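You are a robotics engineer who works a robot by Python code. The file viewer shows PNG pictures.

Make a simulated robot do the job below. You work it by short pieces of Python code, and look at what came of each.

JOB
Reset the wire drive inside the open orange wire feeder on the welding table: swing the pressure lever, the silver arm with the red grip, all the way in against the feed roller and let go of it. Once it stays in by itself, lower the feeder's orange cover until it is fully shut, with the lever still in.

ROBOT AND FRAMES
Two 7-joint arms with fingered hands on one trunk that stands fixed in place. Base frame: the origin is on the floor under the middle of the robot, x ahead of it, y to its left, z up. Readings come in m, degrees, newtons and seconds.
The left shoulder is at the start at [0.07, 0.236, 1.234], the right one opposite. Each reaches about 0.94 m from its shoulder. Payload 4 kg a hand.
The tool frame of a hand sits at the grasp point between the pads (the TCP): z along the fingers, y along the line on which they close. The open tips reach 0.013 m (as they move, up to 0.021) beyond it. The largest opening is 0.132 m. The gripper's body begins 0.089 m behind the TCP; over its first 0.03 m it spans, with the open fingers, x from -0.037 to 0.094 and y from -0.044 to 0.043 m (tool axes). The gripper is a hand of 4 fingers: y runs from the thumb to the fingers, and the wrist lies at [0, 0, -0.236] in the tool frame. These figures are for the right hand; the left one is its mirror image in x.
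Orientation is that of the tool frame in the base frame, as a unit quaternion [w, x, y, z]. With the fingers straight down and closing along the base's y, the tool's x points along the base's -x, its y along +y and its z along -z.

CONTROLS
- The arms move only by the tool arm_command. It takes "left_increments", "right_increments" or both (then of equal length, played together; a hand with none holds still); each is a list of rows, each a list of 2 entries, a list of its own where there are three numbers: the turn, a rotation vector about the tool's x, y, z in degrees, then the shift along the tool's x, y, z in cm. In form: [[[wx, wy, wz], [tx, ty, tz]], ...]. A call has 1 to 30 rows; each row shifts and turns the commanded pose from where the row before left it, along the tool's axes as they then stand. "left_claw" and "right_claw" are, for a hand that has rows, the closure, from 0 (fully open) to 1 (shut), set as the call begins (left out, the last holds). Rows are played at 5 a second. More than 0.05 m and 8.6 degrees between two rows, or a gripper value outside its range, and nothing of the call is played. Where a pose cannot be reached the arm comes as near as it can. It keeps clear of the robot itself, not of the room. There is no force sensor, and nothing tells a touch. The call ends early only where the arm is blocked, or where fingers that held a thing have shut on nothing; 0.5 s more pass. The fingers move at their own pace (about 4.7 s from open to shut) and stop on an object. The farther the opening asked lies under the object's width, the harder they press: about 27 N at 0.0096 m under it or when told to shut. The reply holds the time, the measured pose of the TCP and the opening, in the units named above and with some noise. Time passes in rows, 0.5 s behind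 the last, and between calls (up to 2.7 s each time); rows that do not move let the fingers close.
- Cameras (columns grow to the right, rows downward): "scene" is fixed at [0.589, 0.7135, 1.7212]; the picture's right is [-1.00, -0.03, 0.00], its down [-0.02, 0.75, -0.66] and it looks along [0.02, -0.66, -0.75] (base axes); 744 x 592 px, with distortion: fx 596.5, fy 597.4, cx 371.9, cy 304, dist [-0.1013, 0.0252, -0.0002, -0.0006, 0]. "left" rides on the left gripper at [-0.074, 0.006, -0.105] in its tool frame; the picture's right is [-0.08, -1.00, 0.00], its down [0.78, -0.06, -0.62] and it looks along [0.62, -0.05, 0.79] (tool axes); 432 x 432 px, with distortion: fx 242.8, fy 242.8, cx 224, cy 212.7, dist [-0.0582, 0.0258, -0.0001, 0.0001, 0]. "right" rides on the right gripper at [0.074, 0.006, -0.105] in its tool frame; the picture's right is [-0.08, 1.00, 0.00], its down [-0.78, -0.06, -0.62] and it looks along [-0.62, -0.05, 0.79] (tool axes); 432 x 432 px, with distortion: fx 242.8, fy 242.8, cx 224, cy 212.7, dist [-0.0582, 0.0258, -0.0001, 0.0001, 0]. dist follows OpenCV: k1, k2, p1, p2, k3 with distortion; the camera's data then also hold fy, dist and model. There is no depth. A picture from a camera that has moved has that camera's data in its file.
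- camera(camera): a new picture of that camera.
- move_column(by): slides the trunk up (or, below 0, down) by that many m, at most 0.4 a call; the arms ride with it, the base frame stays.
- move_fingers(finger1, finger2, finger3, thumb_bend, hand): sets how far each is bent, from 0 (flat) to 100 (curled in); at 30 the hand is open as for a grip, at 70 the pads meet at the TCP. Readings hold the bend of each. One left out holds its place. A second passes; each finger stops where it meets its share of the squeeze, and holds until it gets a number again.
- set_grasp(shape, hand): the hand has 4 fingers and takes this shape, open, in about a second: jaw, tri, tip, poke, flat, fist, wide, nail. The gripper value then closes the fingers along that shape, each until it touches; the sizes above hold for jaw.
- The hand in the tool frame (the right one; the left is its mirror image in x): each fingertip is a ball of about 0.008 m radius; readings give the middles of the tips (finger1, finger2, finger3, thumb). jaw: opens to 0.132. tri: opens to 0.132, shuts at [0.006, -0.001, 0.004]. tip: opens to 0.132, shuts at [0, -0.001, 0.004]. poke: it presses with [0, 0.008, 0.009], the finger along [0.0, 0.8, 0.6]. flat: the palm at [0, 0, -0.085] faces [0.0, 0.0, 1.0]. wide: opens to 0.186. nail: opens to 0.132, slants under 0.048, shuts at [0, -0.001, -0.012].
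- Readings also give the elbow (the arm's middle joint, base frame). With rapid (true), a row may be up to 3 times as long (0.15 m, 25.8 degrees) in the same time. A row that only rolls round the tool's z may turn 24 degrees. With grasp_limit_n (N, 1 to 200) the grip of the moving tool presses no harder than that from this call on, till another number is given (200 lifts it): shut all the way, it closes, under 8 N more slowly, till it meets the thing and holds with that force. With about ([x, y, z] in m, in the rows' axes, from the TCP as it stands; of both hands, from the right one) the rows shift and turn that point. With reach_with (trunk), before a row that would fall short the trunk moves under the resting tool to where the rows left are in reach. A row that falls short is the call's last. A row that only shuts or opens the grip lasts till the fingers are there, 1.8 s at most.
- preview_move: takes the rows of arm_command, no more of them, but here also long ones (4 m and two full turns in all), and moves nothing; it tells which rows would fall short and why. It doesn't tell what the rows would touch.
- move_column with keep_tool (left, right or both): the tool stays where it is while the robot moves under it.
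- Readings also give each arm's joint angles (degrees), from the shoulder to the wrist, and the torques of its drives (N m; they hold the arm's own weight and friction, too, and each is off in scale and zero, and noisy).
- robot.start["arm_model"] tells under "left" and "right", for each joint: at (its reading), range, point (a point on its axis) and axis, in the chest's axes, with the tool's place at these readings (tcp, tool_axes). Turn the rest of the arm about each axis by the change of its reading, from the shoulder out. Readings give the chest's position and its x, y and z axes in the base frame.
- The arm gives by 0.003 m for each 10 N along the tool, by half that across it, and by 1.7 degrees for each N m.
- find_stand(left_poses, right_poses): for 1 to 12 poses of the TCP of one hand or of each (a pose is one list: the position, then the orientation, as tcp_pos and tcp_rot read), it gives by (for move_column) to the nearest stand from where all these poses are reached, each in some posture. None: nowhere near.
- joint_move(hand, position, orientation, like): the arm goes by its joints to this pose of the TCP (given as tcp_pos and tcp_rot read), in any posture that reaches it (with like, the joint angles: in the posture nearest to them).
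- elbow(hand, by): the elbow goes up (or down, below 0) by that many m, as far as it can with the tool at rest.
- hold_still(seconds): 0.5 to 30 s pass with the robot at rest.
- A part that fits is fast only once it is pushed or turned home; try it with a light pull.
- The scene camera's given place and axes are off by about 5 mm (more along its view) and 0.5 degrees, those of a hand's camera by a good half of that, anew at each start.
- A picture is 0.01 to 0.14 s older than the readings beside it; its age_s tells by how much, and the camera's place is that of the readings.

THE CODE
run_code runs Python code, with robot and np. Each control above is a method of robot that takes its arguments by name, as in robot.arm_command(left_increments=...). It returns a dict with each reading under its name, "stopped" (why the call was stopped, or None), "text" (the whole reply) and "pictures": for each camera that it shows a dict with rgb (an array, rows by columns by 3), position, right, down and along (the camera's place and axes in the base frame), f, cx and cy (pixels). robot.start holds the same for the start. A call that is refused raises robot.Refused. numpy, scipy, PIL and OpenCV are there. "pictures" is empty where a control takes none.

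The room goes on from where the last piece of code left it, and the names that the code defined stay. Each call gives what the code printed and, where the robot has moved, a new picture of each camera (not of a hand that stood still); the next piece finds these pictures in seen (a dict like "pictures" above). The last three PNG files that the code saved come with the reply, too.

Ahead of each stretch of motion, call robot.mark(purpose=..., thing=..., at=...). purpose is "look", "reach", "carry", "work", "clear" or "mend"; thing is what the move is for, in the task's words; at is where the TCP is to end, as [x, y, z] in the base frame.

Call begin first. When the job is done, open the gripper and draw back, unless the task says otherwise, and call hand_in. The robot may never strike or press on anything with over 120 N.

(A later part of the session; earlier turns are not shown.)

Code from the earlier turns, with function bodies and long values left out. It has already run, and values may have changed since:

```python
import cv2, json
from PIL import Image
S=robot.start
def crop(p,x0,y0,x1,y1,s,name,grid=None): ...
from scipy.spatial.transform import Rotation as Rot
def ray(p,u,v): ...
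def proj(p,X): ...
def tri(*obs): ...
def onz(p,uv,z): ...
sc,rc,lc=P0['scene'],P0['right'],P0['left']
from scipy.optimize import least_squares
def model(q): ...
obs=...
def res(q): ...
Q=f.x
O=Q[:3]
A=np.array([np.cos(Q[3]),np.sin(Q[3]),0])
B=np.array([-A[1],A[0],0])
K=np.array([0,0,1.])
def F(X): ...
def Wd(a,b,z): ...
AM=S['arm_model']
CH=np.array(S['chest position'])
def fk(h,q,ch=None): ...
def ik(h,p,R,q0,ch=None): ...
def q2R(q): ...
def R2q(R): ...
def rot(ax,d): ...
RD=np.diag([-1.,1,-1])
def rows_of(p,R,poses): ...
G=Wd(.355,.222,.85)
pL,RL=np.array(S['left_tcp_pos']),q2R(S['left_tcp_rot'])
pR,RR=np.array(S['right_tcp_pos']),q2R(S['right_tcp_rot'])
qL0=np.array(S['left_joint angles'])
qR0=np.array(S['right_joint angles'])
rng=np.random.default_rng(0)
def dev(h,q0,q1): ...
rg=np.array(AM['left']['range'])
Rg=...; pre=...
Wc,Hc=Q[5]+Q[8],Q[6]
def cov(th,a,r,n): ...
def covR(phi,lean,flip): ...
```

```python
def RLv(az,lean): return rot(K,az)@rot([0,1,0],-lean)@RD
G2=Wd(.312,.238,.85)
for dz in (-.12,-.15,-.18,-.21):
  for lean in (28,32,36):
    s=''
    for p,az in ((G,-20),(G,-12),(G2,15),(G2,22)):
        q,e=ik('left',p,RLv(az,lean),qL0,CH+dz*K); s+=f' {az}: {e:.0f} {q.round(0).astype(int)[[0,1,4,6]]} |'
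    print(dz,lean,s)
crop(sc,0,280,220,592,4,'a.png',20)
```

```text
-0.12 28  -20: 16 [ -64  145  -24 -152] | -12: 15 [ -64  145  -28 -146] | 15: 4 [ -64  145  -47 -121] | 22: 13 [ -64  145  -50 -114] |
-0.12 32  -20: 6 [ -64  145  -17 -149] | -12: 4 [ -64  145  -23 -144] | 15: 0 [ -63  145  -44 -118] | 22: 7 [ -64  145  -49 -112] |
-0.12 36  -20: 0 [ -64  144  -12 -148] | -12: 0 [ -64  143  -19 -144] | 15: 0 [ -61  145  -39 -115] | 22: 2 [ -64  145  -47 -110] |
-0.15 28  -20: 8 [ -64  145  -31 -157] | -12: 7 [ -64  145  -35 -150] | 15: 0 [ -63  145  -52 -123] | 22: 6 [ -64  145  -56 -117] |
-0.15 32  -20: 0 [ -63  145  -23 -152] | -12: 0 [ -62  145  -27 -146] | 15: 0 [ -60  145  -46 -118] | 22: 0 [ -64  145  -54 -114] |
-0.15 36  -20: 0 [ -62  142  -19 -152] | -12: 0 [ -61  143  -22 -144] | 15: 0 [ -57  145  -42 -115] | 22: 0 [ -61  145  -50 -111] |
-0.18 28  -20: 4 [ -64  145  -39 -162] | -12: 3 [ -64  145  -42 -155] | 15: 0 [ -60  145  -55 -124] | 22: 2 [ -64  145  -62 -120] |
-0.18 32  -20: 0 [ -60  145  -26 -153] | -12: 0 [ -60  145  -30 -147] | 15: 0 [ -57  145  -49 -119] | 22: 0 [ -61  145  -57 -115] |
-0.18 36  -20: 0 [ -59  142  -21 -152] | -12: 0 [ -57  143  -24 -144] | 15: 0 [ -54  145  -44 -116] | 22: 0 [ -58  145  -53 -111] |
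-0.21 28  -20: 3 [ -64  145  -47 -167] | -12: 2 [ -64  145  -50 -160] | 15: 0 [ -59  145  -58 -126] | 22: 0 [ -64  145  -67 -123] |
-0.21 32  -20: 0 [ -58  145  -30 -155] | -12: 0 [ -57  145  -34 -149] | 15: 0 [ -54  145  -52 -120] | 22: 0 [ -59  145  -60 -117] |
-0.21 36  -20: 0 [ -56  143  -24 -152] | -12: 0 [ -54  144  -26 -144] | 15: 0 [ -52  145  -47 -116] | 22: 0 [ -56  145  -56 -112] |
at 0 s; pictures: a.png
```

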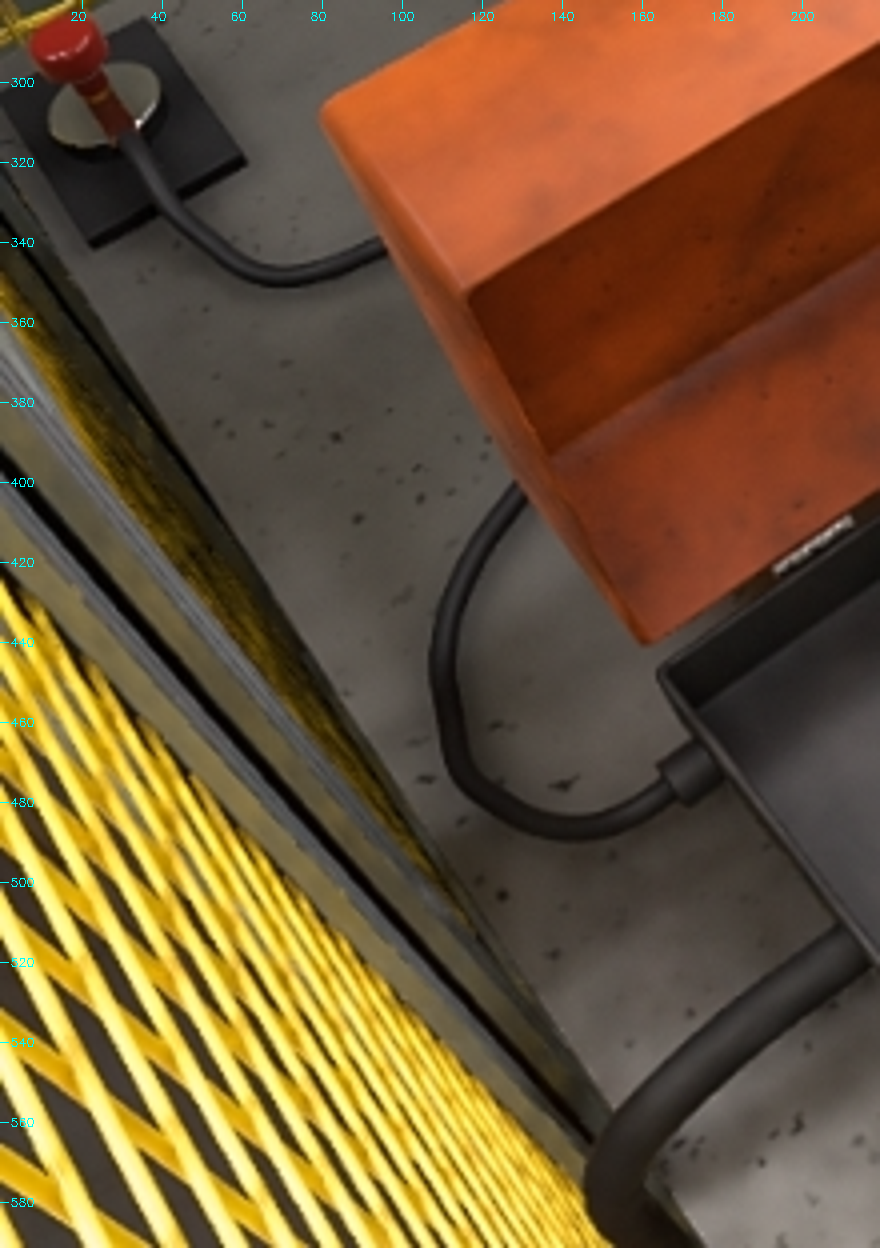

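```python
cmd={'left':[pL.copy(),RL.copy()],'right':[pR.copy(),RR.copy()]}
def brief(r,hs=('left','right')):
    print('t',r['t'],'stopped',r['stopped'],'chest',r['chest position'])
    for h in hs:
        print(h,r[h+'_tcp_pos'],r[h+'_tcp_rot'],'w',r[h+'_gripper_width'],'bend',r[h+'_bend'],'\n  tips',r[h+'_fingertips'],'\n  q',r[h+'_joint angles'],'tau',r[h+'_joint torques'],'\n  err',np.array(r[h+'_tcp_pos'])-cmd[h][0],np.degrees(Rot.from_matrix(q2R(r[h+'_tcp_rot'])@cmd[h][1].T).as_rotvec()))
def line(p,R,p1,R1,n,ease=True):
    rv=Rot.from_matrix(R.T@R1).as_rotvec();out=[]
    for i in range(1,n+1):
        s=i/n
        if ease: s=.5*s+.5*(3*s*s-2*s**3)
        out.append((p+(p1-p)*s,R@Rot.from_rotvec(rv*s).as_matrix()))
    return out
def play(left=None,right=None,preview=False,**kw):
    a={}
    for h,ps in (('left',left),('right',right)):
        if ps: a[h+'_increments']=rows_of(*cmd[h],ps)
    if preview: return robot.preview_move(**a)['text']
    r=robot.arm_command(**a,**kw)
    for h,ps in (('left',left),('right',right)):
        if ps: cmd[h]=[ps[-1][0].copy(),ps[-1][1].copy()] if not r['stopped'] else [np.array(r[h+'_tcp_pos']),q2R(r[h+'_tcp_rot'])]
    return r
Rg=RLv(-15,35);pre=G-0.08*Rg[:,2]+0.01*K
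robot.mark(purpose='reach',thing='pressure lever (red grip)',at=pre.tolist())
r=robot.move_column(by=-0.18)
r=robot.set_grasp(shape='tip',hand='left')
for h in cmd: cmd[h]=[np.array(r[h+'_tcp_pos']),q2R(r[h+'_tcp_rot'])]
brief(r)
ps=line(*cmd['left'],pre,Rg,13)
t=play(left=ps,preview=True);print(t)
if 'every row' in t:
    r=play(left=ps,left_claw=0.6);brief(r,['left'])
```

```text
t 3.7 stopped None chest [0.0031, 0.001, 1.0549]
left [0.4564, 0.4633, 0.9988] [-0.001, 0.0, 1.0, -0.001] w 0.132 bend [3.0, 30.0, 3.0, 25.0] 
  tips [[-0.0237, 0.0991, -0.0102], [0.0002, 0.0744, 0.0053], [0.0229, 0.0999, -0.0101], [0.0005, -0.0765, 0.0019]] 
  q [-10.1, 142.7, 7.2, 98.5, -70.7, 49.5, -154.1] tau [10.59, 8.56, 3.8, -5.48, 0.05, -0.14, 0.06] 
  err [0. 0. 0.] [0. 0. 0.]
right [0.4842, -0.0298, 1.084] [-0.001, 0.0, 1.0, -0.001] w 0.1317 bend [30.0, 30.0, 30.0, 30.0] 
  tips [[0.0234, 0.0742, 0.0048], [0.0001, 0.0747, 0.0051], [-0.0227, 0.0741, 0.0048], [0.0003, -0.0751, 0.0041]] 
  q [149.3, 4.4, -118.4, 81.3, -83.7, 61.0, 64.5] tau [13.27, 5.64, 3.8, -7.27, -0.01, 0.1, -0.14] 
  err [0. 0. 0.] [0. 0. 0.]
every row is in reach
left fingertips at the last pose, as now bent (base frame): [[0.779, 0.485, 0.949], [0.762, 0.463, 0.923], [0.743, 0.495, 0.922], [0.722, 0.318, 0.924]]
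t 7.3 stopped None chest [0.0035, 0.0018, 1.0554]
left [0.7391, 0.3926, 0.9267] [0.298, 0.125, 0.946, -0.04] w 0.0526 bend [3.0, 54.0, 3.0, 53.0] 
  tips [[-0.0237, 0.0991, -0.0102], [0.0002, 0.0337, 0.0056], [0.0229, 0.0999, -0.0101], [-0.0001, -0.037, 0.0036]] 
  q [-42.0, 138.9, 25.6, 81.0, -29.9, 23.8, -147.6] tau [17.94, 6.46, 5.29, -4.59, 0.82, -0.66, 0.03] 
  err [-0.0029 -0.0001  0.0012] [-0.0598  0.0379 -0.0757]
at 7 s; pictures: scene, right, left
```

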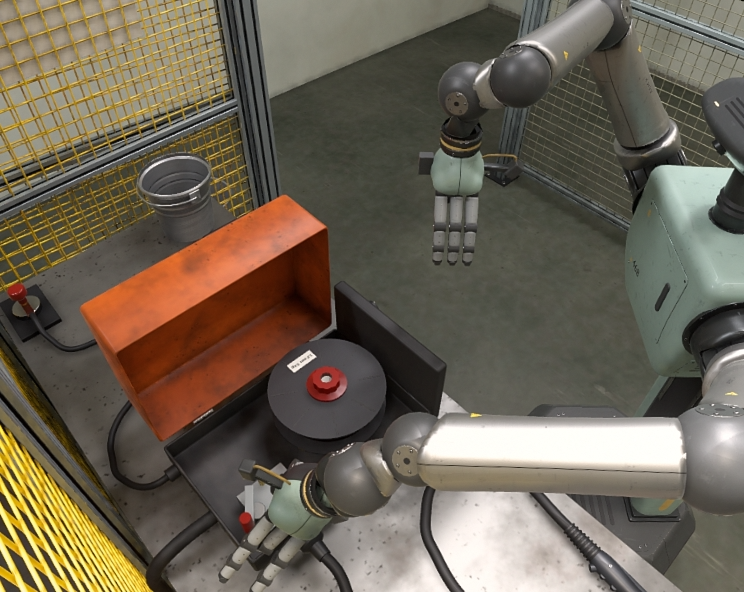

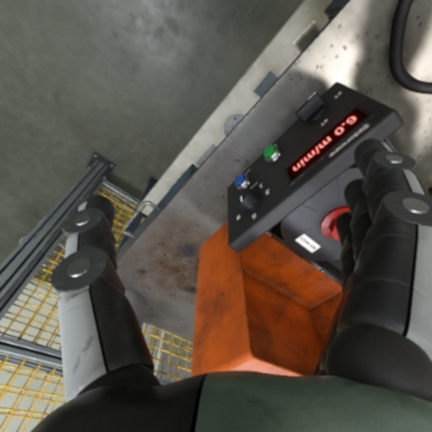

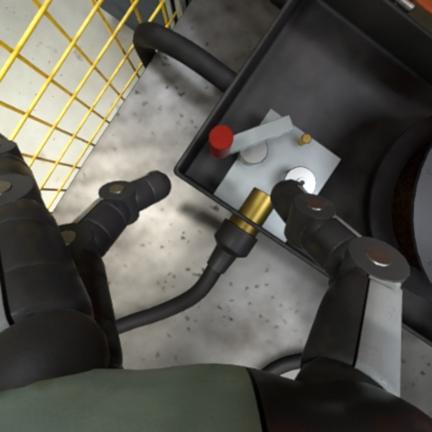

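```python
P1=dict(seen);l1=P1['left'];r1=P1['right']
crop(l1,190,90,350,240,7,'a.png',10)
crop(r1,170,70,420,400,4,'b.png',20)
crop(P1['scene'],200,430,380,592,6,'c.png',10)
```

```text
at 7 s; pictures: a.png, b.png, c.png
```

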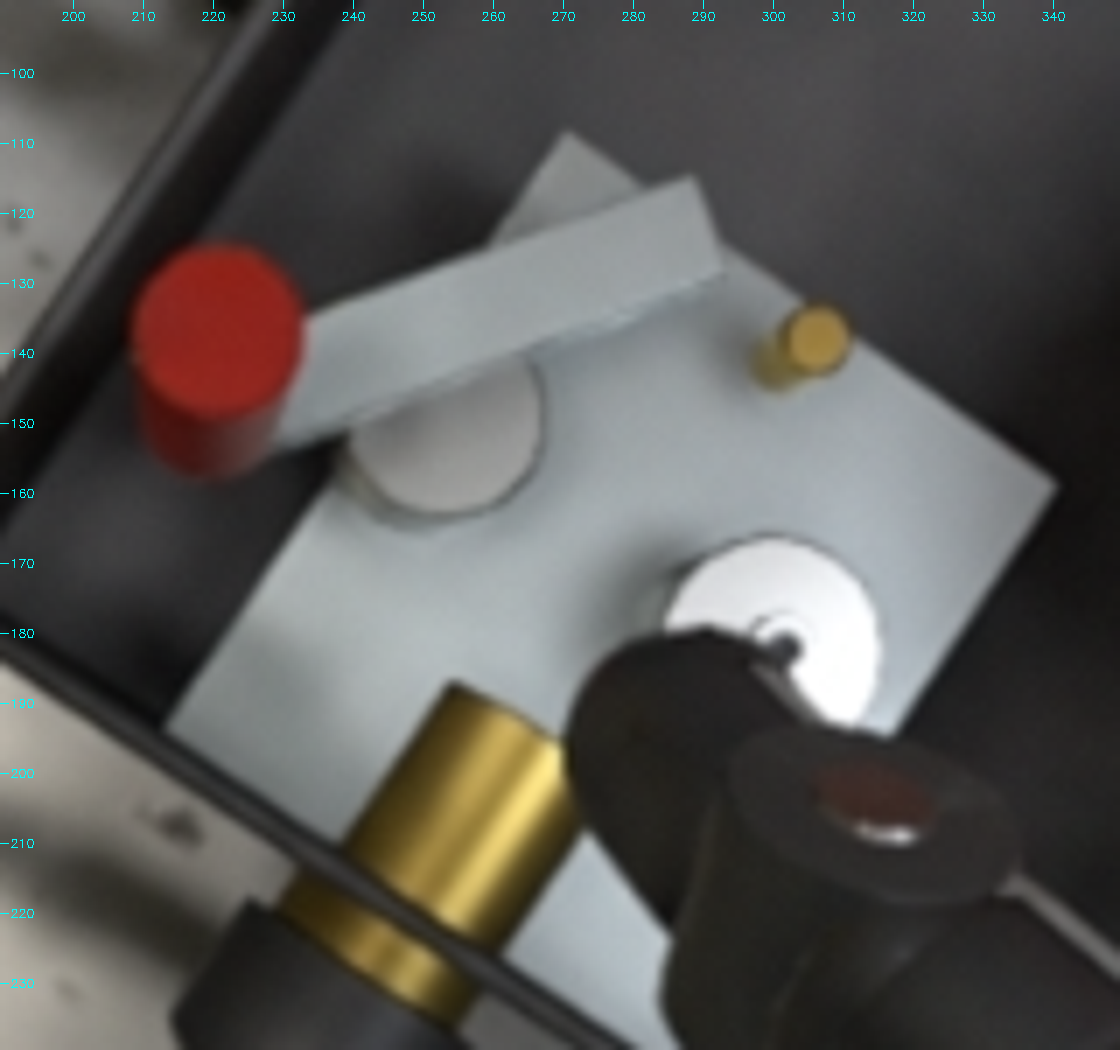

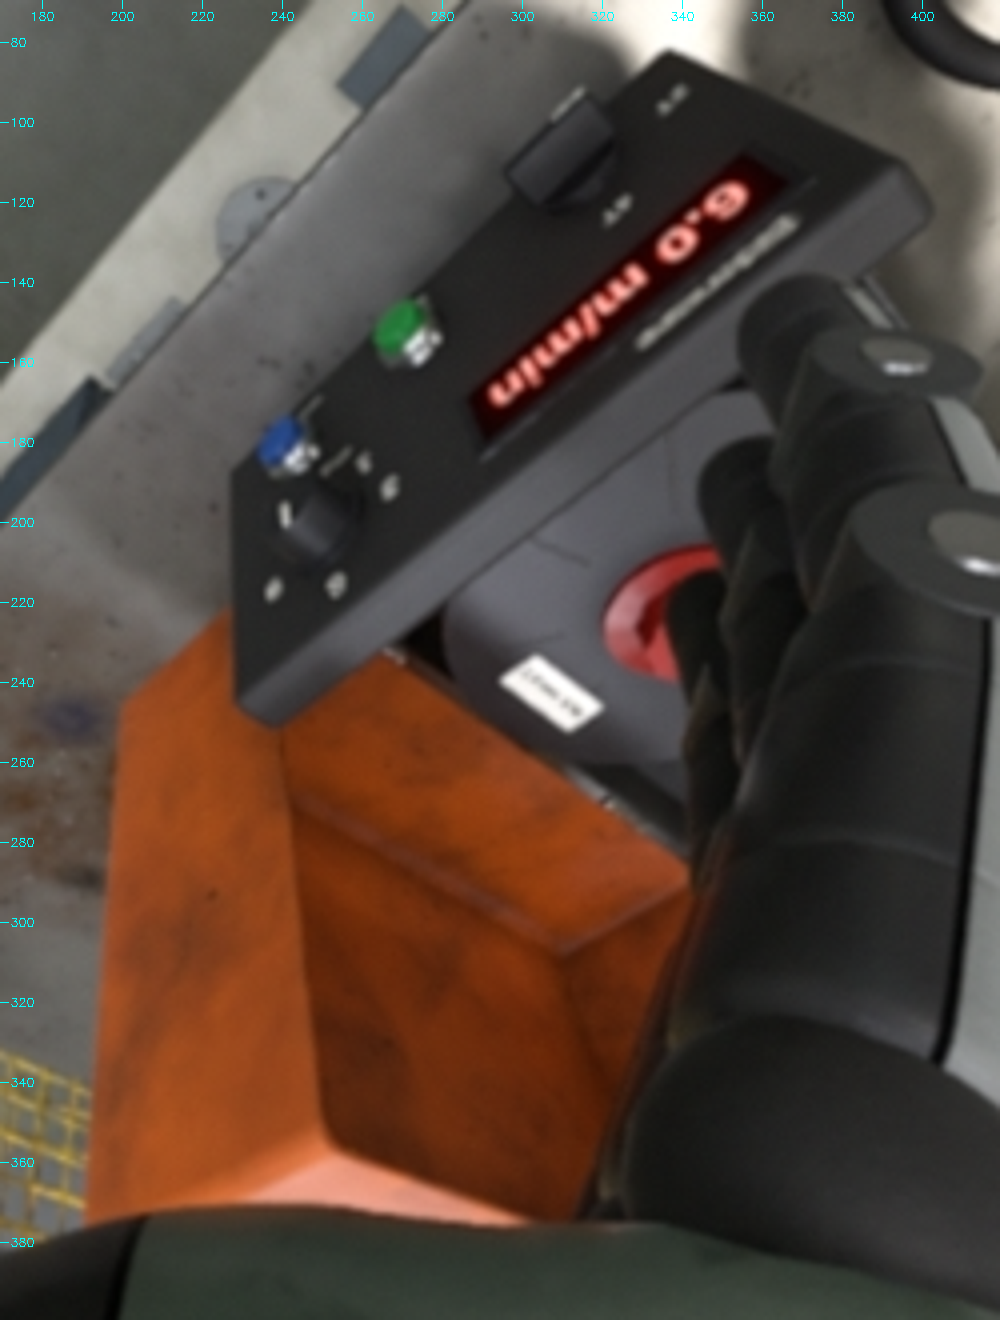

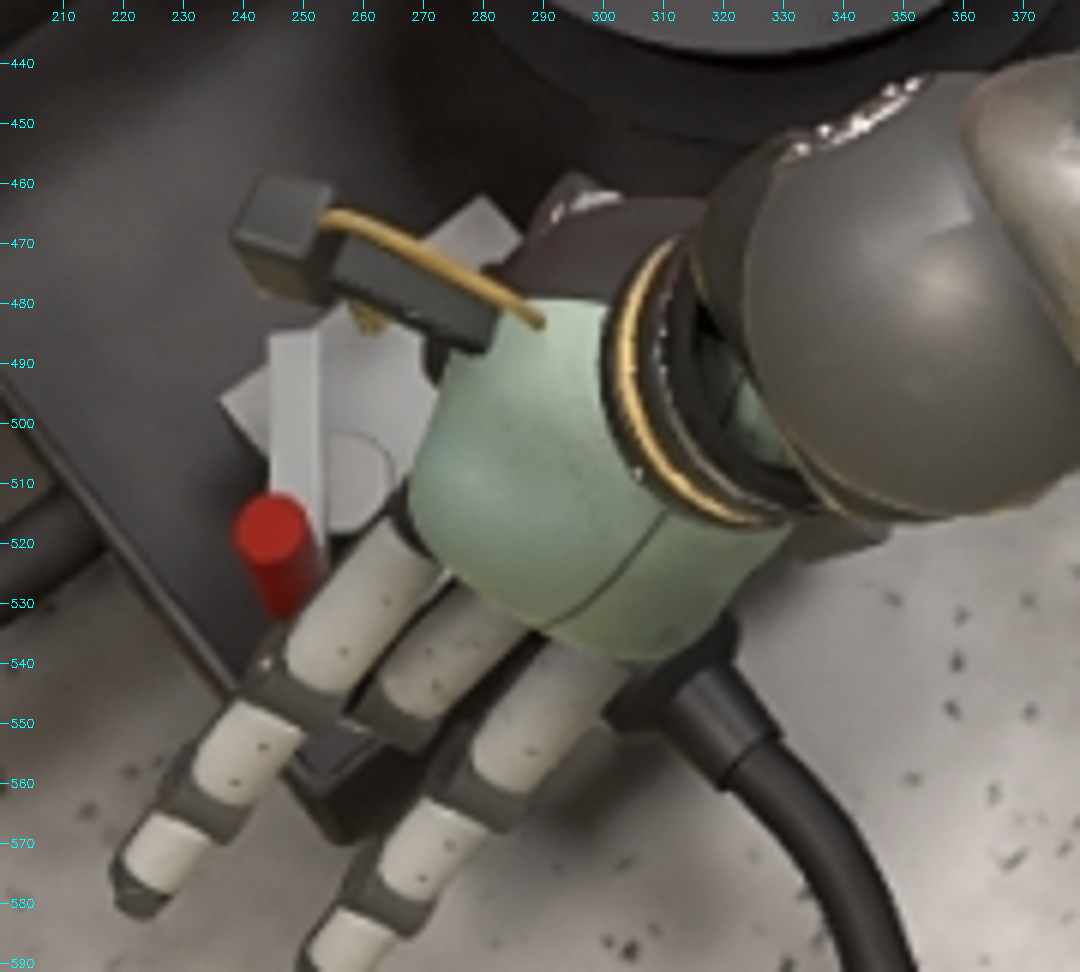

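```python
pp=dict(griptop=((244.8,517.5),(220.7,136.7)),gripbase=((248.3,528),(219.3,148)),e1=((244.3,485.3),(288.6,114.5)),e2=((252.5,484.6),(293.3,127.8)),roller=((284.5,488.6),(299.8,181.5)),
 proller=((256.5,510),(253.2,149.2)),pl1=((280,462),(340.8,159)),pl2=((236,496),(270.6,108)),pin=((260.5,479),(306.5,138.3)),corner=((253,562),(174.5,170.5)))
T={}
for k,(a,b) in pp.items():
    X,e=tri((sc,a),(l1,b));T[k]=X;print(k,X,F(X),e)
print(l1['position'])
Rm=q2R(r['left_tcp_rot']);tips=np.array(r['left_tcp_pos'])+np.array(r['left_fingertips'])@Rm.T
print('tips in scene',proj(sc,tips),'in left',proj(l1,tips))
Rm=q2R(r['right_tcp_rot']);tips=np.array(r['right_tcp_pos'])+np.array(r['right_fingertips'])@Rm.T
print('right tips in scene',proj(sc,tips),proj(r1,tips))
for h in ('left','right'):
    print(h,proj(sc,np.array(S[h+'_tcp_pos'])+np.array(S[h+'_fingertips'])@q2R(S[h+'_tcp_rot']).T))
for k,d in (('griptop',24.6),('roller',31),('proller',27.5)):
    print(k,d*((T[k]-l1['position'])@l1['along'])/242.8)
crop(P1['scene'],420,230,490,280,8,'a.png',10)
crop(sc,480,545,570,592,8,'b.png',10)
```

```text
griptop [0.7863 0.3821 0.8679] [0.3559 0.2229 0.8679] [array([-1. , -0.1]), array([0.2, 1.9])]
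gripbase [0.7874 0.382  0.8251] [0.3566 0.2221 0.8251] [array([-0.4,  0. ]), array([0.2, 0.7])]
e1 [0.8058 0.3112 0.824 ] [0.3198 0.1588 0.824 ] [array([-0.9, -0.7]), array([-0.8,  1.9])]
e2 [0.8006 0.2946 0.7887] [0.3045 0.1507 0.7887] [array([-0.9, -0.1]), array([0.1, 1.3])]
roller [0.7426 0.3037 0.8003] [0.2697 0.198  0.8003] [array([ 0.3, -0.6]), array([-1.1, -0.2])]
proller [0.7822 0.3477 0.8118] [0.3287 0.2014 0.8118] [array([-0.6,  0.1]), array([0.3, 1. ])]
pl1 [0.7562 0.2583 0.8056] [0.2474 0.1561 0.8056] [array([-0.5, -1.1]), array([-1.7,  1.2])]
pl2 [0.8212 0.3212 0.8041] [0.3378 0.1551 0.8041] [array([-0.9, -0.7]), array([-0.7,  1.8])]
pin [0.7948 0.2663 0.7511] [0.2805 0.1346 0.7511] [array([ 0.2, -0.3]), array([-0.5, -0.2])]
corner [0.776  0.4292 0.8125] [0.3817 0.2637 0.8125] [array([-0.9,  0.1]), array([0.5, 1.3])]
[0.7418 0.397  1.0569]
tips in scene [[227.0805 571.3485]
 [258.2271 533.1572]
 [257.8025 587.4935]
 [278.2951 486.1858]] in left [[  1.101  157.9794]
 [161.5851 192.8879]
 [ 40.6909 235.0245]
 [288.8745 202.8152]]
right tips in scene [[466.2124 257.0938]
 [451.2251 257.1595]
 [436.5375 256.4633]
 [445.9019 195.973 ]] [[376.4748 146.7335]
 [364.1149 187.4694]
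 [352.782  220.3061]
 [ 92.7305 205.4476]]
left [[500.0236 563.1867]
 [524.8226 564.3219]
 [549.9943 563.8336]
 [506.8503 419.096 ]]
right [[481.6453 160.2539]
 [464.2472 160.2667]
 [447.1793 159.4543]
 [456.4104 101.8103]]
griptop 0.018859100178688828
roller 0.03305421892805327
proller 0.027579737809503378
at 7 s; pictures: a.png, b.png
```

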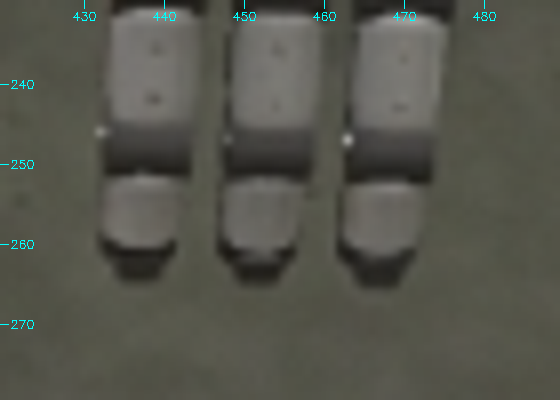

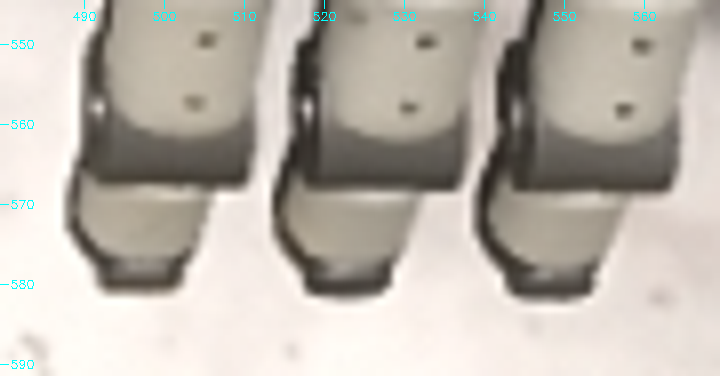

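```python
def overlay(p,x0,y0,x1,y1,s,name,balls=(),segs=(),gain=1):
    pp_=dict(p);pp_['rgb']=(255*(p['rgb']/255.)**(1/gain)).astype(np.uint8)
    crop(pp_,x0,y0,x1,y1,s,name,10 if s>4 else 20);a=np.array(Image.open(name))
    tf=lambda uv:(int((uv[0]-x0+.5)*s),int((uv[1]-y0+.5)*s))
    for X,rad in balls:
        cv2.circle(a,tf(proj(p,X)[0]),max(1,int(s*rad*p['f']/((X-p['position'])@p['along']))),(0,255,0),1)
    for X,Y in segs:
        uv=proj(p,np.linspace(X,Y,12))
        for i in range(11): cv2.line(a,tf(uv[i]),tf(uv[i+1]),(0,255,0),1)
    Image.fromarray(a).save(name)
def tipsW(r,h): return np.array(r[h+'_tcp_pos'])+np.array(r[h+'_fingertips'])@q2R(r[h+'_tcp_rot']).T
rA=r
overlay(l1,100,150,340,250,5,'a.png',[(x,.008) for x in tipsW(r,'left')],gain=1.8)
overlay(r1,40,120,432,260,3,'b.png',[(x,.008) for x in tipsW(r,'right')],gain=1.8)
overlay(lc,20,100,412,240,3,'c.png',[(x,.008) for x in tipsW(S,'left')],gain=1.8)
```

```text
at 7 s; pictures: a.png, b.png, c.png
```

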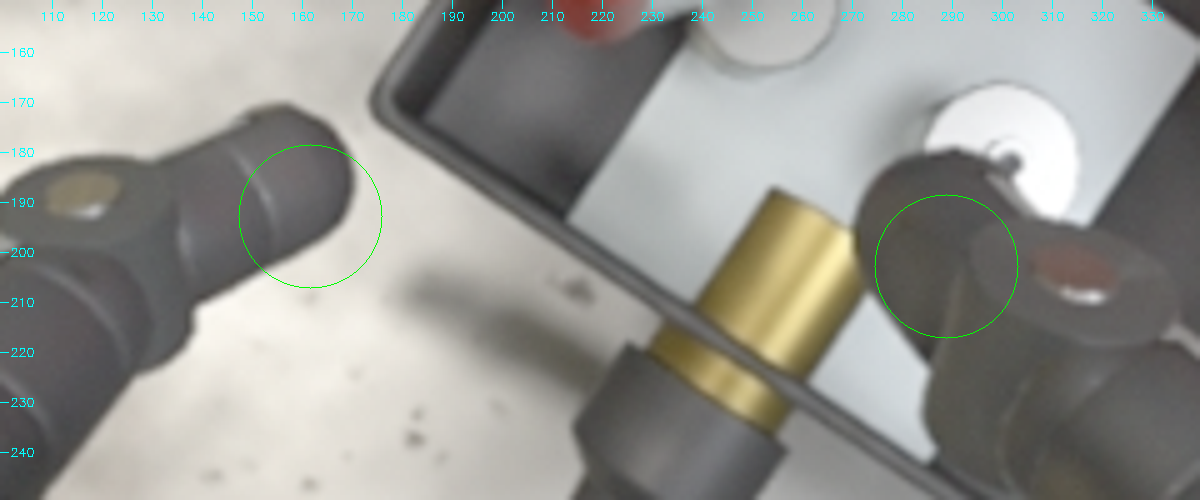

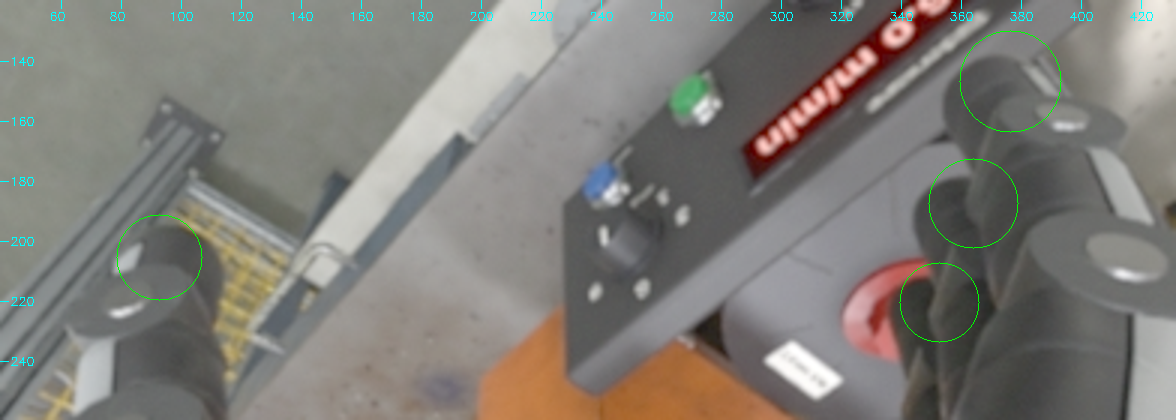

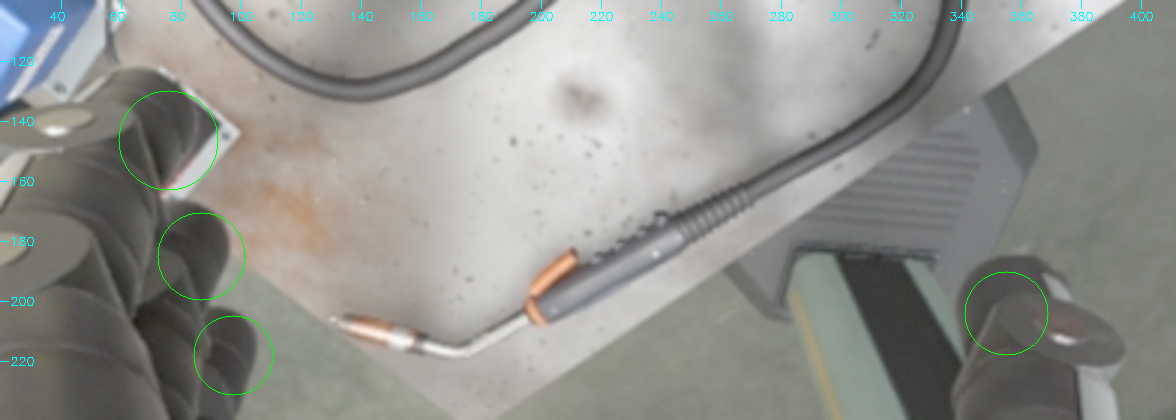

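```python
def corr(p,d):
    M=np.stack([p['right'],p['down'],p['along']],1);M2=M@Rot.from_rotvec(d[3:]).as_matrix()
    q=dict(p);q['position']=p['position']+M@d[:3];q['right'],q['down'],q['along']=M2.T;return q
views={'sc':(sc,0),'lc':(lc,1),'l1':(l1,1),'rc':(rc,2),'r1':(r1,2)}
tl0,tl1,tr0,tr1=tipsW(S,'left'),tipsW(rA,'left'),tipsW(S,'right'),tipsW(rA,'right')
known=[('l1',tl1[1],(157,185),2.5),('l1',tl1[3],(286,195),2.5),('lc',tl0[0],(70,140),2.5),('lc',tl0[1],(83,179),2.5),('lc',tl0[2],(94,213),2.5),('lc',tl0[3],(355,199),2.5),
('r1',tr1[0],(371,154),2.5),('r1',tr1[1],(359,193),2.5),('r1',tr1[2],(349,225),2.5),('r1',tr1[3],(98,209),2.5),
('sc',tl0[0],(496.7,571),2),('sc',tl0[1],(522.5,571.5),2),('sc',tl0[2],(547.7,572),2),('sc',tl1[0],(224.3,575.5),1.2),('sc',tr1[1],(451.7,258.7),1),('sc',tr1[0],(466.5,259.2),1),('sc',tr1[2],(436.8,258.4),1)]
feat={k:[('sc',a),('l1',b)] for k,(a,b) in pp.items() if k not in('pin','corner')}
feat['label']=[('sc',(301.5,361)),('rc',(286.5,189)),('r1',(307.5,243))]
feat['hub']=[('sc',(326,378.5)),('rc',(312,173.5))]
feat['p1']=[('sc',(342,280.5)),('rc',(226.5,182)),('r1',(228,246))]
feat['p2']=[('sc',(334,287)),('rc',(233,187.5)),('r1',(238,251.5))]
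feat['p3']=[('sc',(446.5,364)),('rc',(332,78.5)),('r1',(395,108.5))]
feat['p4']=[('sc',(439,371)),('rc',(337.5,88)),('r1',(403.5,123))]
bobs=[({id(sc):'sc',id(rc):'rc',id(lc):'lc'}[id(p)],k,uv) for p,k,uv in obs]+[('l1','tFB',(173,171)),('r1','lipA',(252,356))]
def BA():
    names=list(feat);X0=np.array([tri(*[(views[v][0],uv) for v,uv in feat[n]])[0] for n in names])
    def rs(x):
        D=x[:18].reshape(3,6);q=x[18:27];X=x[27:].reshape(-1,3)
        V={k:corr(p,D[i]) for k,(p,i) in views.items()};m=model(q)
        o=[D[0]/[.004,.004,.008,.006,.006,.006],D[1]/([.0025]*3+[.004]*3),D[2]/([.0025]*3+[.004]*3)]
        o+=[(proj(V[v],P)[0]-uv)/s for v,P,uv,s in known]
        o+=[(proj(V[v],m[k])[0]-uv)/1.0 for v,k,uv in bobs]
        for n,P in zip(names,X): o+=[(proj(V[v],P)[0]-uv)/.6 for v,uv in feat[n]]
        Z=dict(zip(names,X));o.append([(Z['e1'][2]-Z['e2'][2])/.0005,(Z['pl1'][2]-Z['pl2'][2])/.0005]);o.append((Z['griptop']-Z['gripbase'])[:2]/.0005)
        return np.concatenate(o)
    f=least_squares(rs,np.concatenate([np.zeros(18),Q,X0.ravel()]),x_scale=.01)
    sd=np.sqrt(np.diag(np.linalg.inv(f.jac.T@f.jac)))
    print('rms',np.sqrt(np.mean(f.fun**2)));print(f.x[:18].reshape(3,6));print(f.x[18:27],np.degrees(f.x[[21,25]]),sd[18:27])
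    Z=dict(zip(names,f.x[27:].reshape(-1,3)))
    for (n,P),s in zip(Z.items(),sd[27:].reshape(-1,3)):print(n,P,F(P),s)
    return f.x[:18].reshape(3,6),f.x[18:27],Z
D,Q2,Z=BA()
```

```text
rms 0.6140139060168334
[[ 0.0027 -0.0031  0.0035  0.0007 -0.0026 -0.0039]
 [ 0.0017  0.0033  0.0014 -0.0006  0.0015 -0.0021]
 [-0.0005 -0.0022 -0.0036  0.0007  0.005   0.0036]]
[ 0.687  -0.0243  0.8231  0.7795  0.3768  0.255   0.1116  1.5315  0.0075] [44.6616 87.7477] [0.0014 0.0015 0.0018 0.0026 0.0011 0.0019 0.0014 0.0067 0.0015]
griptop [0.7816 0.3816 0.8766] [0.3522 0.2259 0.8766] [0.0009 0.0007 0.0032]
gripbase [0.7818 0.3817 0.8367] [0.3524 0.2258 0.8367] [0.0009 0.0008 0.0035]
e1 [0.7989 0.3153 0.8401] [0.3178 0.1666 0.8401] [0.0035 0.005  0.0125]
e2 [0.7865 0.3133 0.8401] [0.3076 0.1739 0.8401] [0.0029 0.005  0.0125]
roller [0.7384 0.3084 0.8188] [0.27   0.2043 0.8188] [0.0008 0.0027 0.0069]
proller [0.7761 0.3504 0.8297] [0.3263 0.2076 0.8297] [0.0013 0.0017 0.0062]
pl1 [0.753  0.2592 0.8123] [0.2457 0.159  0.8123] [0.001  0.0033 0.006 ]
pl2 [0.8162 0.3217 0.8123] [0.3346 0.159  0.8123] [0.002  0.0021 0.006 ]
label [0.7273 0.1015 0.8813] [0.1166 0.065  0.8813] [0.0011 0.0011 0.0016]
hub [0.6795 0.149  0.8994] [0.116  0.1324 0.8994] [0.0011 0.0013 0.002 ]
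p1 [ 0.6636 -0.0386  0.9387] [-0.0273  0.0102  0.9387] [0.0012 0.0011 0.0016]
p2 [ 0.678  -0.0248  0.937 ] [-0.0073  0.01    0.937 ] [0.0012 0.0011 0.0016]
p3 [0.4831 0.1422 0.9392] [-0.0284  0.2658  0.9392] [0.0007 0.0009 0.0013]
p4 [0.4976 0.1554 0.9396] [-0.0087  0.2649  0.9396] [0.0008 0.0009 0.0012]
at 7 s; pictures: none, as the robot has not moved
```

```python
Q=Q2;O=Q[:3];A=np.array([np.cos(Q[3]),np.sin(Q[3]),0]);B=np.array([-A[1],A[0],0]);Wc,Hc=Q[5]+Q[8],Q[6]
l1c=corr(l1,D[1]);scc=corr(sc,D[0])
zz=dict(griptop=.877,e1=.837,e2=.837,roller=.826,proller=.826,pin=.826,pl1=.812,pl2=.812)
for cam,i in ((scc,0),(l1c,1)):
    L={k:F(onz(cam,pp[k][i],z))[:2] for k,z in zz.items()};print(L)
    e=(L['e1']+L['e2'])/2;d=L['griptop']-e;print('len',np.linalg.norm(d),'ang',np.degrees(np.arctan2(d[0],d[1])));d/=np.linalg.norm(d)
    for off in (0,.006):
        pv=e+off*d;print(off,pv,[ (a,round(float(np.linalg.norm(pv+rot(K,a)[:2,:2]@(L['proller']-pv)-L['roller'])),4)) for a in (28,32,35,38,42)])
print([d*((onz(l1c,pp[k][1],.826)-l1c['position'])@l1c['along'])/242.8 for k,d in (('roller',31),('proller',27.5))])
```

```text
{'griptop': array([0.3522, 0.2226]), 'e1': array([0.3178, 0.1614]), 'e2': array([0.3075, 0.1692]), 'roller': array([0.272 , 0.2038]), 'proller': array([0.3261, 0.2026]), 'pin': array([0.2905, 0.1647]), 'pl1': array([0.246 , 0.1553]), 'pl2': array([0.3349, 0.1554])}
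len 0.06962508427901017 ang 34.63333170570621
0 [0.3127 0.1653] [(28, 0.035), (32, 0.0323), (35, 0.0303), (38, 0.0283), (42, 0.0258)]
0.006 [0.3161 0.1703] [(28, 0.0377), (32, 0.0354), (35, 0.0338), (38, 0.0321), (42, 0.03)]
{'griptop': array([0.3526, 0.2224]), 'e1': array([0.3181, 0.1615]), 'e2': array([0.3078, 0.1689]), 'roller': array([0.2723, 0.2025]), 'proller': array([0.3268, 0.203 ]), 'pin': array([0.2904, 0.1649]), 'pl1': array([0.2462, 0.1552]), 'pl2': array([0.3352, 0.1553])}
len 0.06957017098959466 ang 34.72654243044968
0 [0.313  0.1652] [(28, 0.0352), (32, 0.0324), (35, 0.0303), (38, 0.0283), (42, 0.0256)]
0.006 [0.3164 0.1701] [(28, 0.0378), (32, 0.0355), (35, 0.0337), (38, 0.032), (42, 0.0298)]
[np.float64(0.029611032613698532), np.float64(0.025846024707104343)]
at 7 s; pictures: none, as the robot has not moved
```

```python
GT=onz(l1c,pp['griptop'][1],.877);PV=(onz(l1c,pp['e1'][1],.837)+onz(l1c,pp['e2'][1],.837))/2
fw=Rg[:,2].copy();fw[2]=0;fw/=np.linalg.norm(fw)
Gp=np.array([GT[0],GT[1],.859])+.0015*fw-Rg@np.array([0,-.001,.005])
print(GT,PV,Gp)
cmd['left'][0]=np.array(rA['left_tcp_pos'])
ps=line(*cmd['left'],Gp,Rg,7)
def swing(a): Rz=rot(K,a);return PV+Rz@(Gp-PV),rot(K,a*.87)@Rg
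t=play(left=ps+[swing(a) for a in np.linspace(4,39,10)],preview=True);print(t)
if 'every row' in t:
    robot.mark(purpose='reach',thing='pressure lever (red grip)',at=Gp.tolist())
    r=play(left=ps,left_claw=0.7);brief(r,['left'])
    p=robot.camera(camera='left')['pictures']['left'];pc=corr(p,D[1])
    overlay(p,120,100,400,320,4,'a.png');print(proj(pc,[GT,GT-.04*K,PV]),.009*242.8/((GT-pc['position'])@pc['along']))
```

```text
[0.7815 0.3817 0.877 ] [0.7935 0.3132 0.837 ] [0.7804 0.383  0.8631]
every row is in reach
left fingertips at the last pose, as now bent (base frame): [[0.721, 0.457, 0.885], [0.733, 0.392, 0.858], [0.685, 0.445, 0.858], [0.754, 0.324, 0.861]]
t 9.2 stopped None chest [0.0037, 0.0018, 1.0555]
left [0.7794, 0.3822, 0.8639] [0.298, 0.125, 0.946, -0.04] w 0.0389 bend [1.0, 58.0, 1.0, 58.0] 
  tips [[-0.0232, 0.1029, -0.0125], [0.0001, 0.0281, 0.0046], [0.0236, 0.1028, -0.0116], [-0.0002, -0.03, 0.004]] 
  q [-54.8, 142.7, 28.8, 71.9, -24.5, 22.5, -146.8] tau [19.65, 4.22, 4.79, -5.35, 0.96, -0.75, 0.05] 
  err [-0.001  -0.0008  0.0008] [-0.0598  0.0379 -0.0757]
[[223.6525 186.9494]
 [220.7985 190.0254]
 [320.7534 151.5153]] 19.140582529484128
at 9 s; pictures: scene, left, a.png
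```

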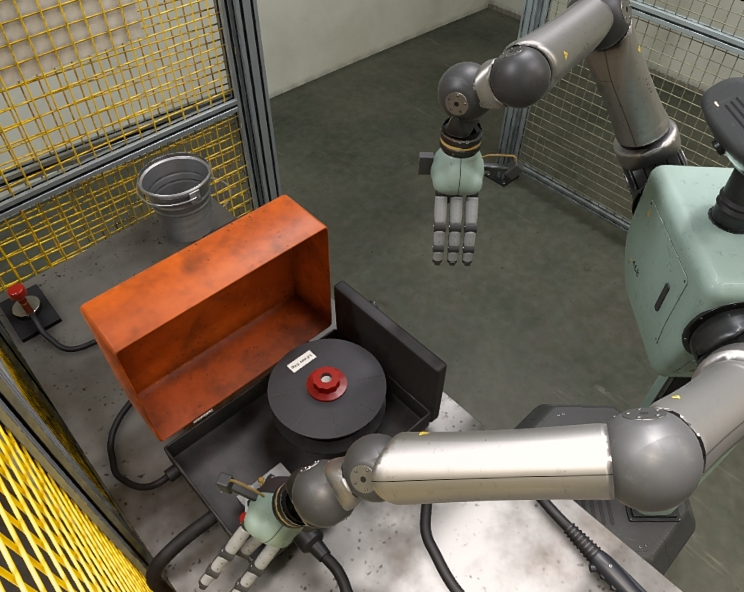

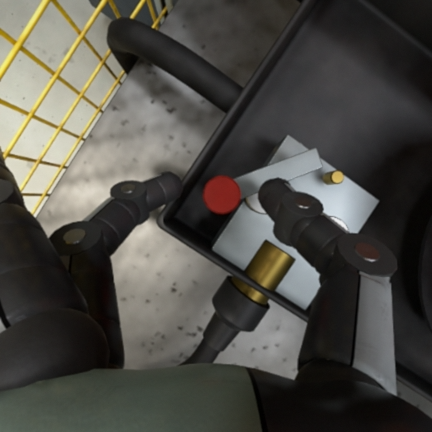

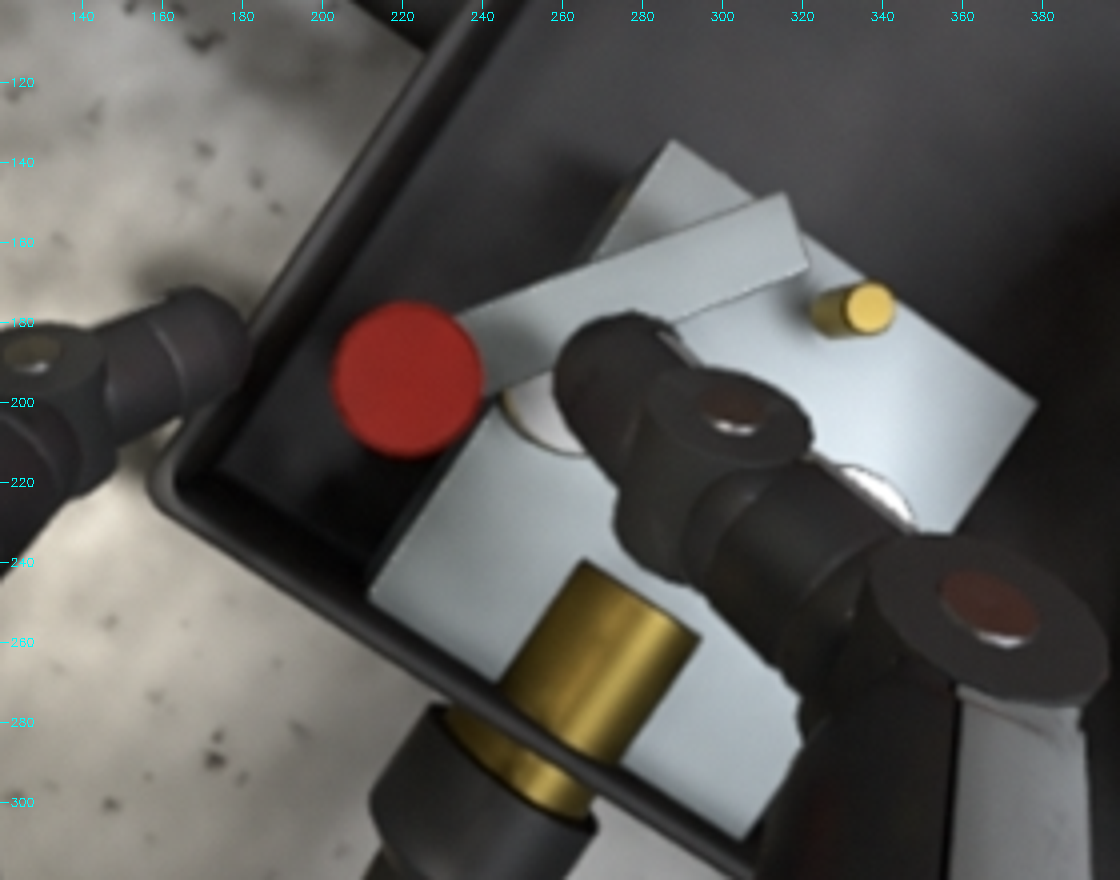

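```python
l2=p;l2c=pc
off=cmd['left'][0]-(p['position']-q2R(r['left_tcp_rot'])@(q2R(rA['left_tcp_rot']).T@(l1['position']-np.array(rA['left_tcp_pos']))))
print('off',off)
# place of grip and pivot relative to the hand, from this picture alone
camT=np.array([-0.074,0.006,-0.105]);off=cmd['left'][0]+cmd['left'][1]@camT-p['position'];print(off)
GT=onz(pc,(221.3,194.3),.878)+off;PV=onz(pc,(318.7,156.8),.838)+off
print(GT,PV,np.linalg.norm((GT-PV)[:2]),np.degrees(np.arctan2((GT-PV)@A,(GT-PV)@B)))
Gp=cmd['left'][0].copy()
angs=[2,6,11,16,21,26,30,33,35.5,37.5,38.5]
robot.mark(purpose='work',thing='pressure lever: swing it in against the feed roller',at=swing(angs[-1])[0].tolist())
r=play(left=[tuple(cmd['left'])],left_claw=1.0,grasp_limit_n=22);brief(r,['left'])
if r['left_gripper_width']>.008:
    r=play(left=[swing(a) for a in angs]);brief(r,['left'])
p=robot.camera(camera='left')['pictures']['left'];overlay(p,120,100,400,340,4,'a.png')
```

```text
off [ 0.0024 -0.0015  0.0006]
[ 0.0017 -0.0002 -0.0011]
[0.78   0.3833 0.8769] [0.792  0.3154 0.8369] 0.06893373593944037 34.63469109903589
t 11.1 stopped None chest [0.004, 0.0015, 1.0555]
left [0.7801, 0.3814, 0.8626] [0.298, 0.126, 0.946, -0.04] w 0.0116 bend [11.0, 67.0, 11.0, 66.0] 
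  tips [[-0.0233, 0.0927, -0.0044], [-0.0004, 0.0133, 0.0048], [0.0225, 0.0936, -0.0039], [0.0005, -0.0149, 0.0031]] 
  q [-54.9, 142.7, 28.8, 71.9, -24.5, 22.4, -146.8] tau [20.04, 3.55, 4.44, -5.39, 0.48, -0.99, 0.04] 
  err [-0.0003 -0.0016 -0.0005] [-0.0256  0.0334 -0.184 ]
t 13.8 stopped None chest [0.0051, 0.0021, 1.0528]
left [0.7464, 0.3632, 0.8627] [0.299, -0.155, 0.94, 0.051] w 0.0113 bend [26.0, 67.0, 26.0, 67.0] 
  tips [[-0.0231, 0.078, 0.0045], [-0.0005, 0.014, 0.005], [0.0231, 0.0781, 0.0042], [-0.0002, -0.0155, 0.0041]] 
  q [-54.9, 144.7, 41.8, 84.3, -51.2, -2.0, -114.1] tau [18.68, 3.71, 5.79, -1.06, -0.12, 1.76, 0.0] 
  err [ 0.0055  0.0021 -0.0004] [ 0.2757 -0.2452  0.2896]
at 14 s; pictures: scene, left, a.png
```

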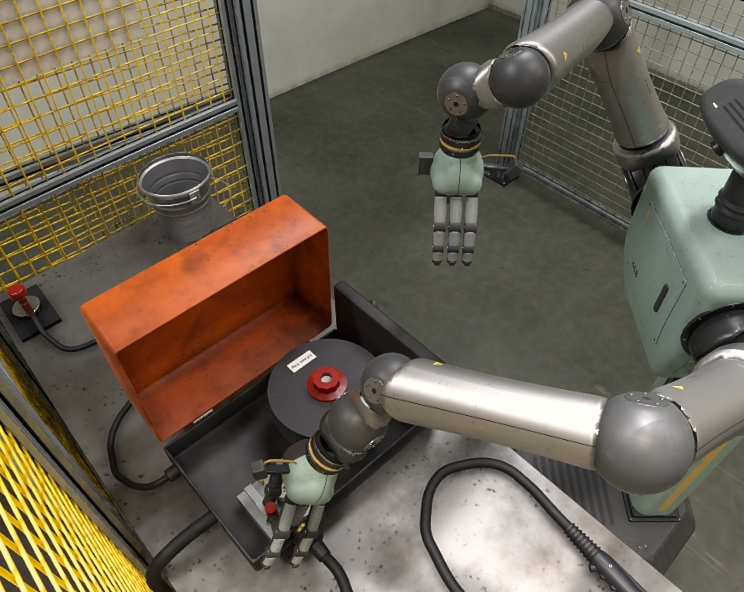

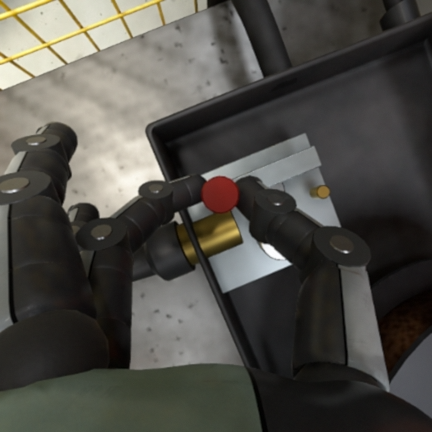

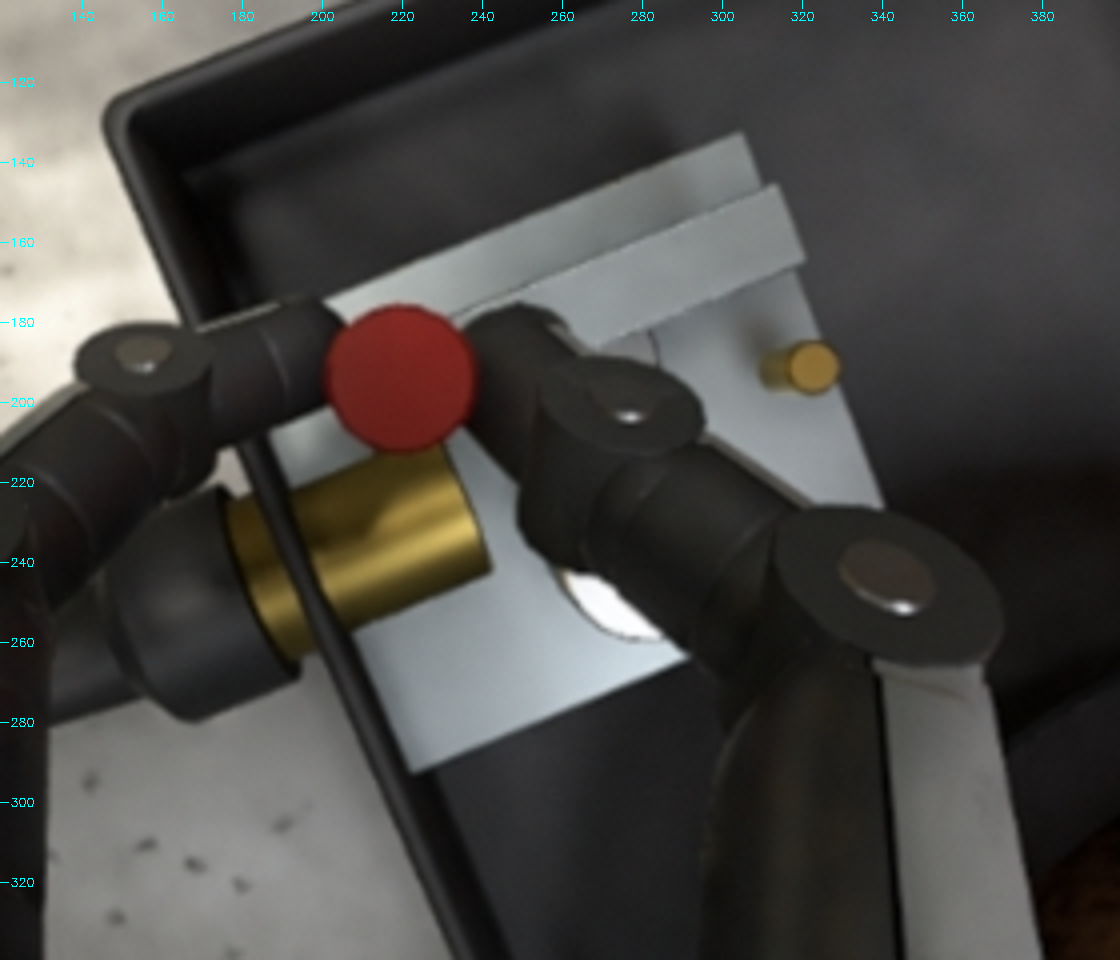

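```python
robot.mark(purpose='clear',thing='pressure lever: let go',at=cmd['left'][0].tolist())
r=play(left=[tuple(cmd['left'])],left_claw=0.62);brief(r,['left'])
p=robot.camera(camera='left')['pictures']['left'];overlay(p,120,100,400,340,4,'a.png')
```

```text
t 15.4 stopped None chest [0.0048, 0.0011, 1.0545]
left [0.7422, 0.36, 0.8642] [0.296, -0.153, 0.941, 0.051] w 0.0507 bend [3.0, 55.0, 3.0, 55.0] 
  tips [[-0.022, 0.1009, -0.0112], [0.0003, 0.0331, 0.0051], [0.0233, 0.1007, -0.0111], [0.0002, -0.0339, 0.0029]] 
  q [-54.7, 144.7, 41.8, 84.8, -51.4, -1.7, -113.9] tau [18.93, 3.62, 5.64, -4.06, 0.45, -0.85, 0.0] 
  err [ 0.0013 -0.0011  0.0011] [0.2855 0.1236 0.0729]
at 15 s; pictures: scene, left, a.png
```

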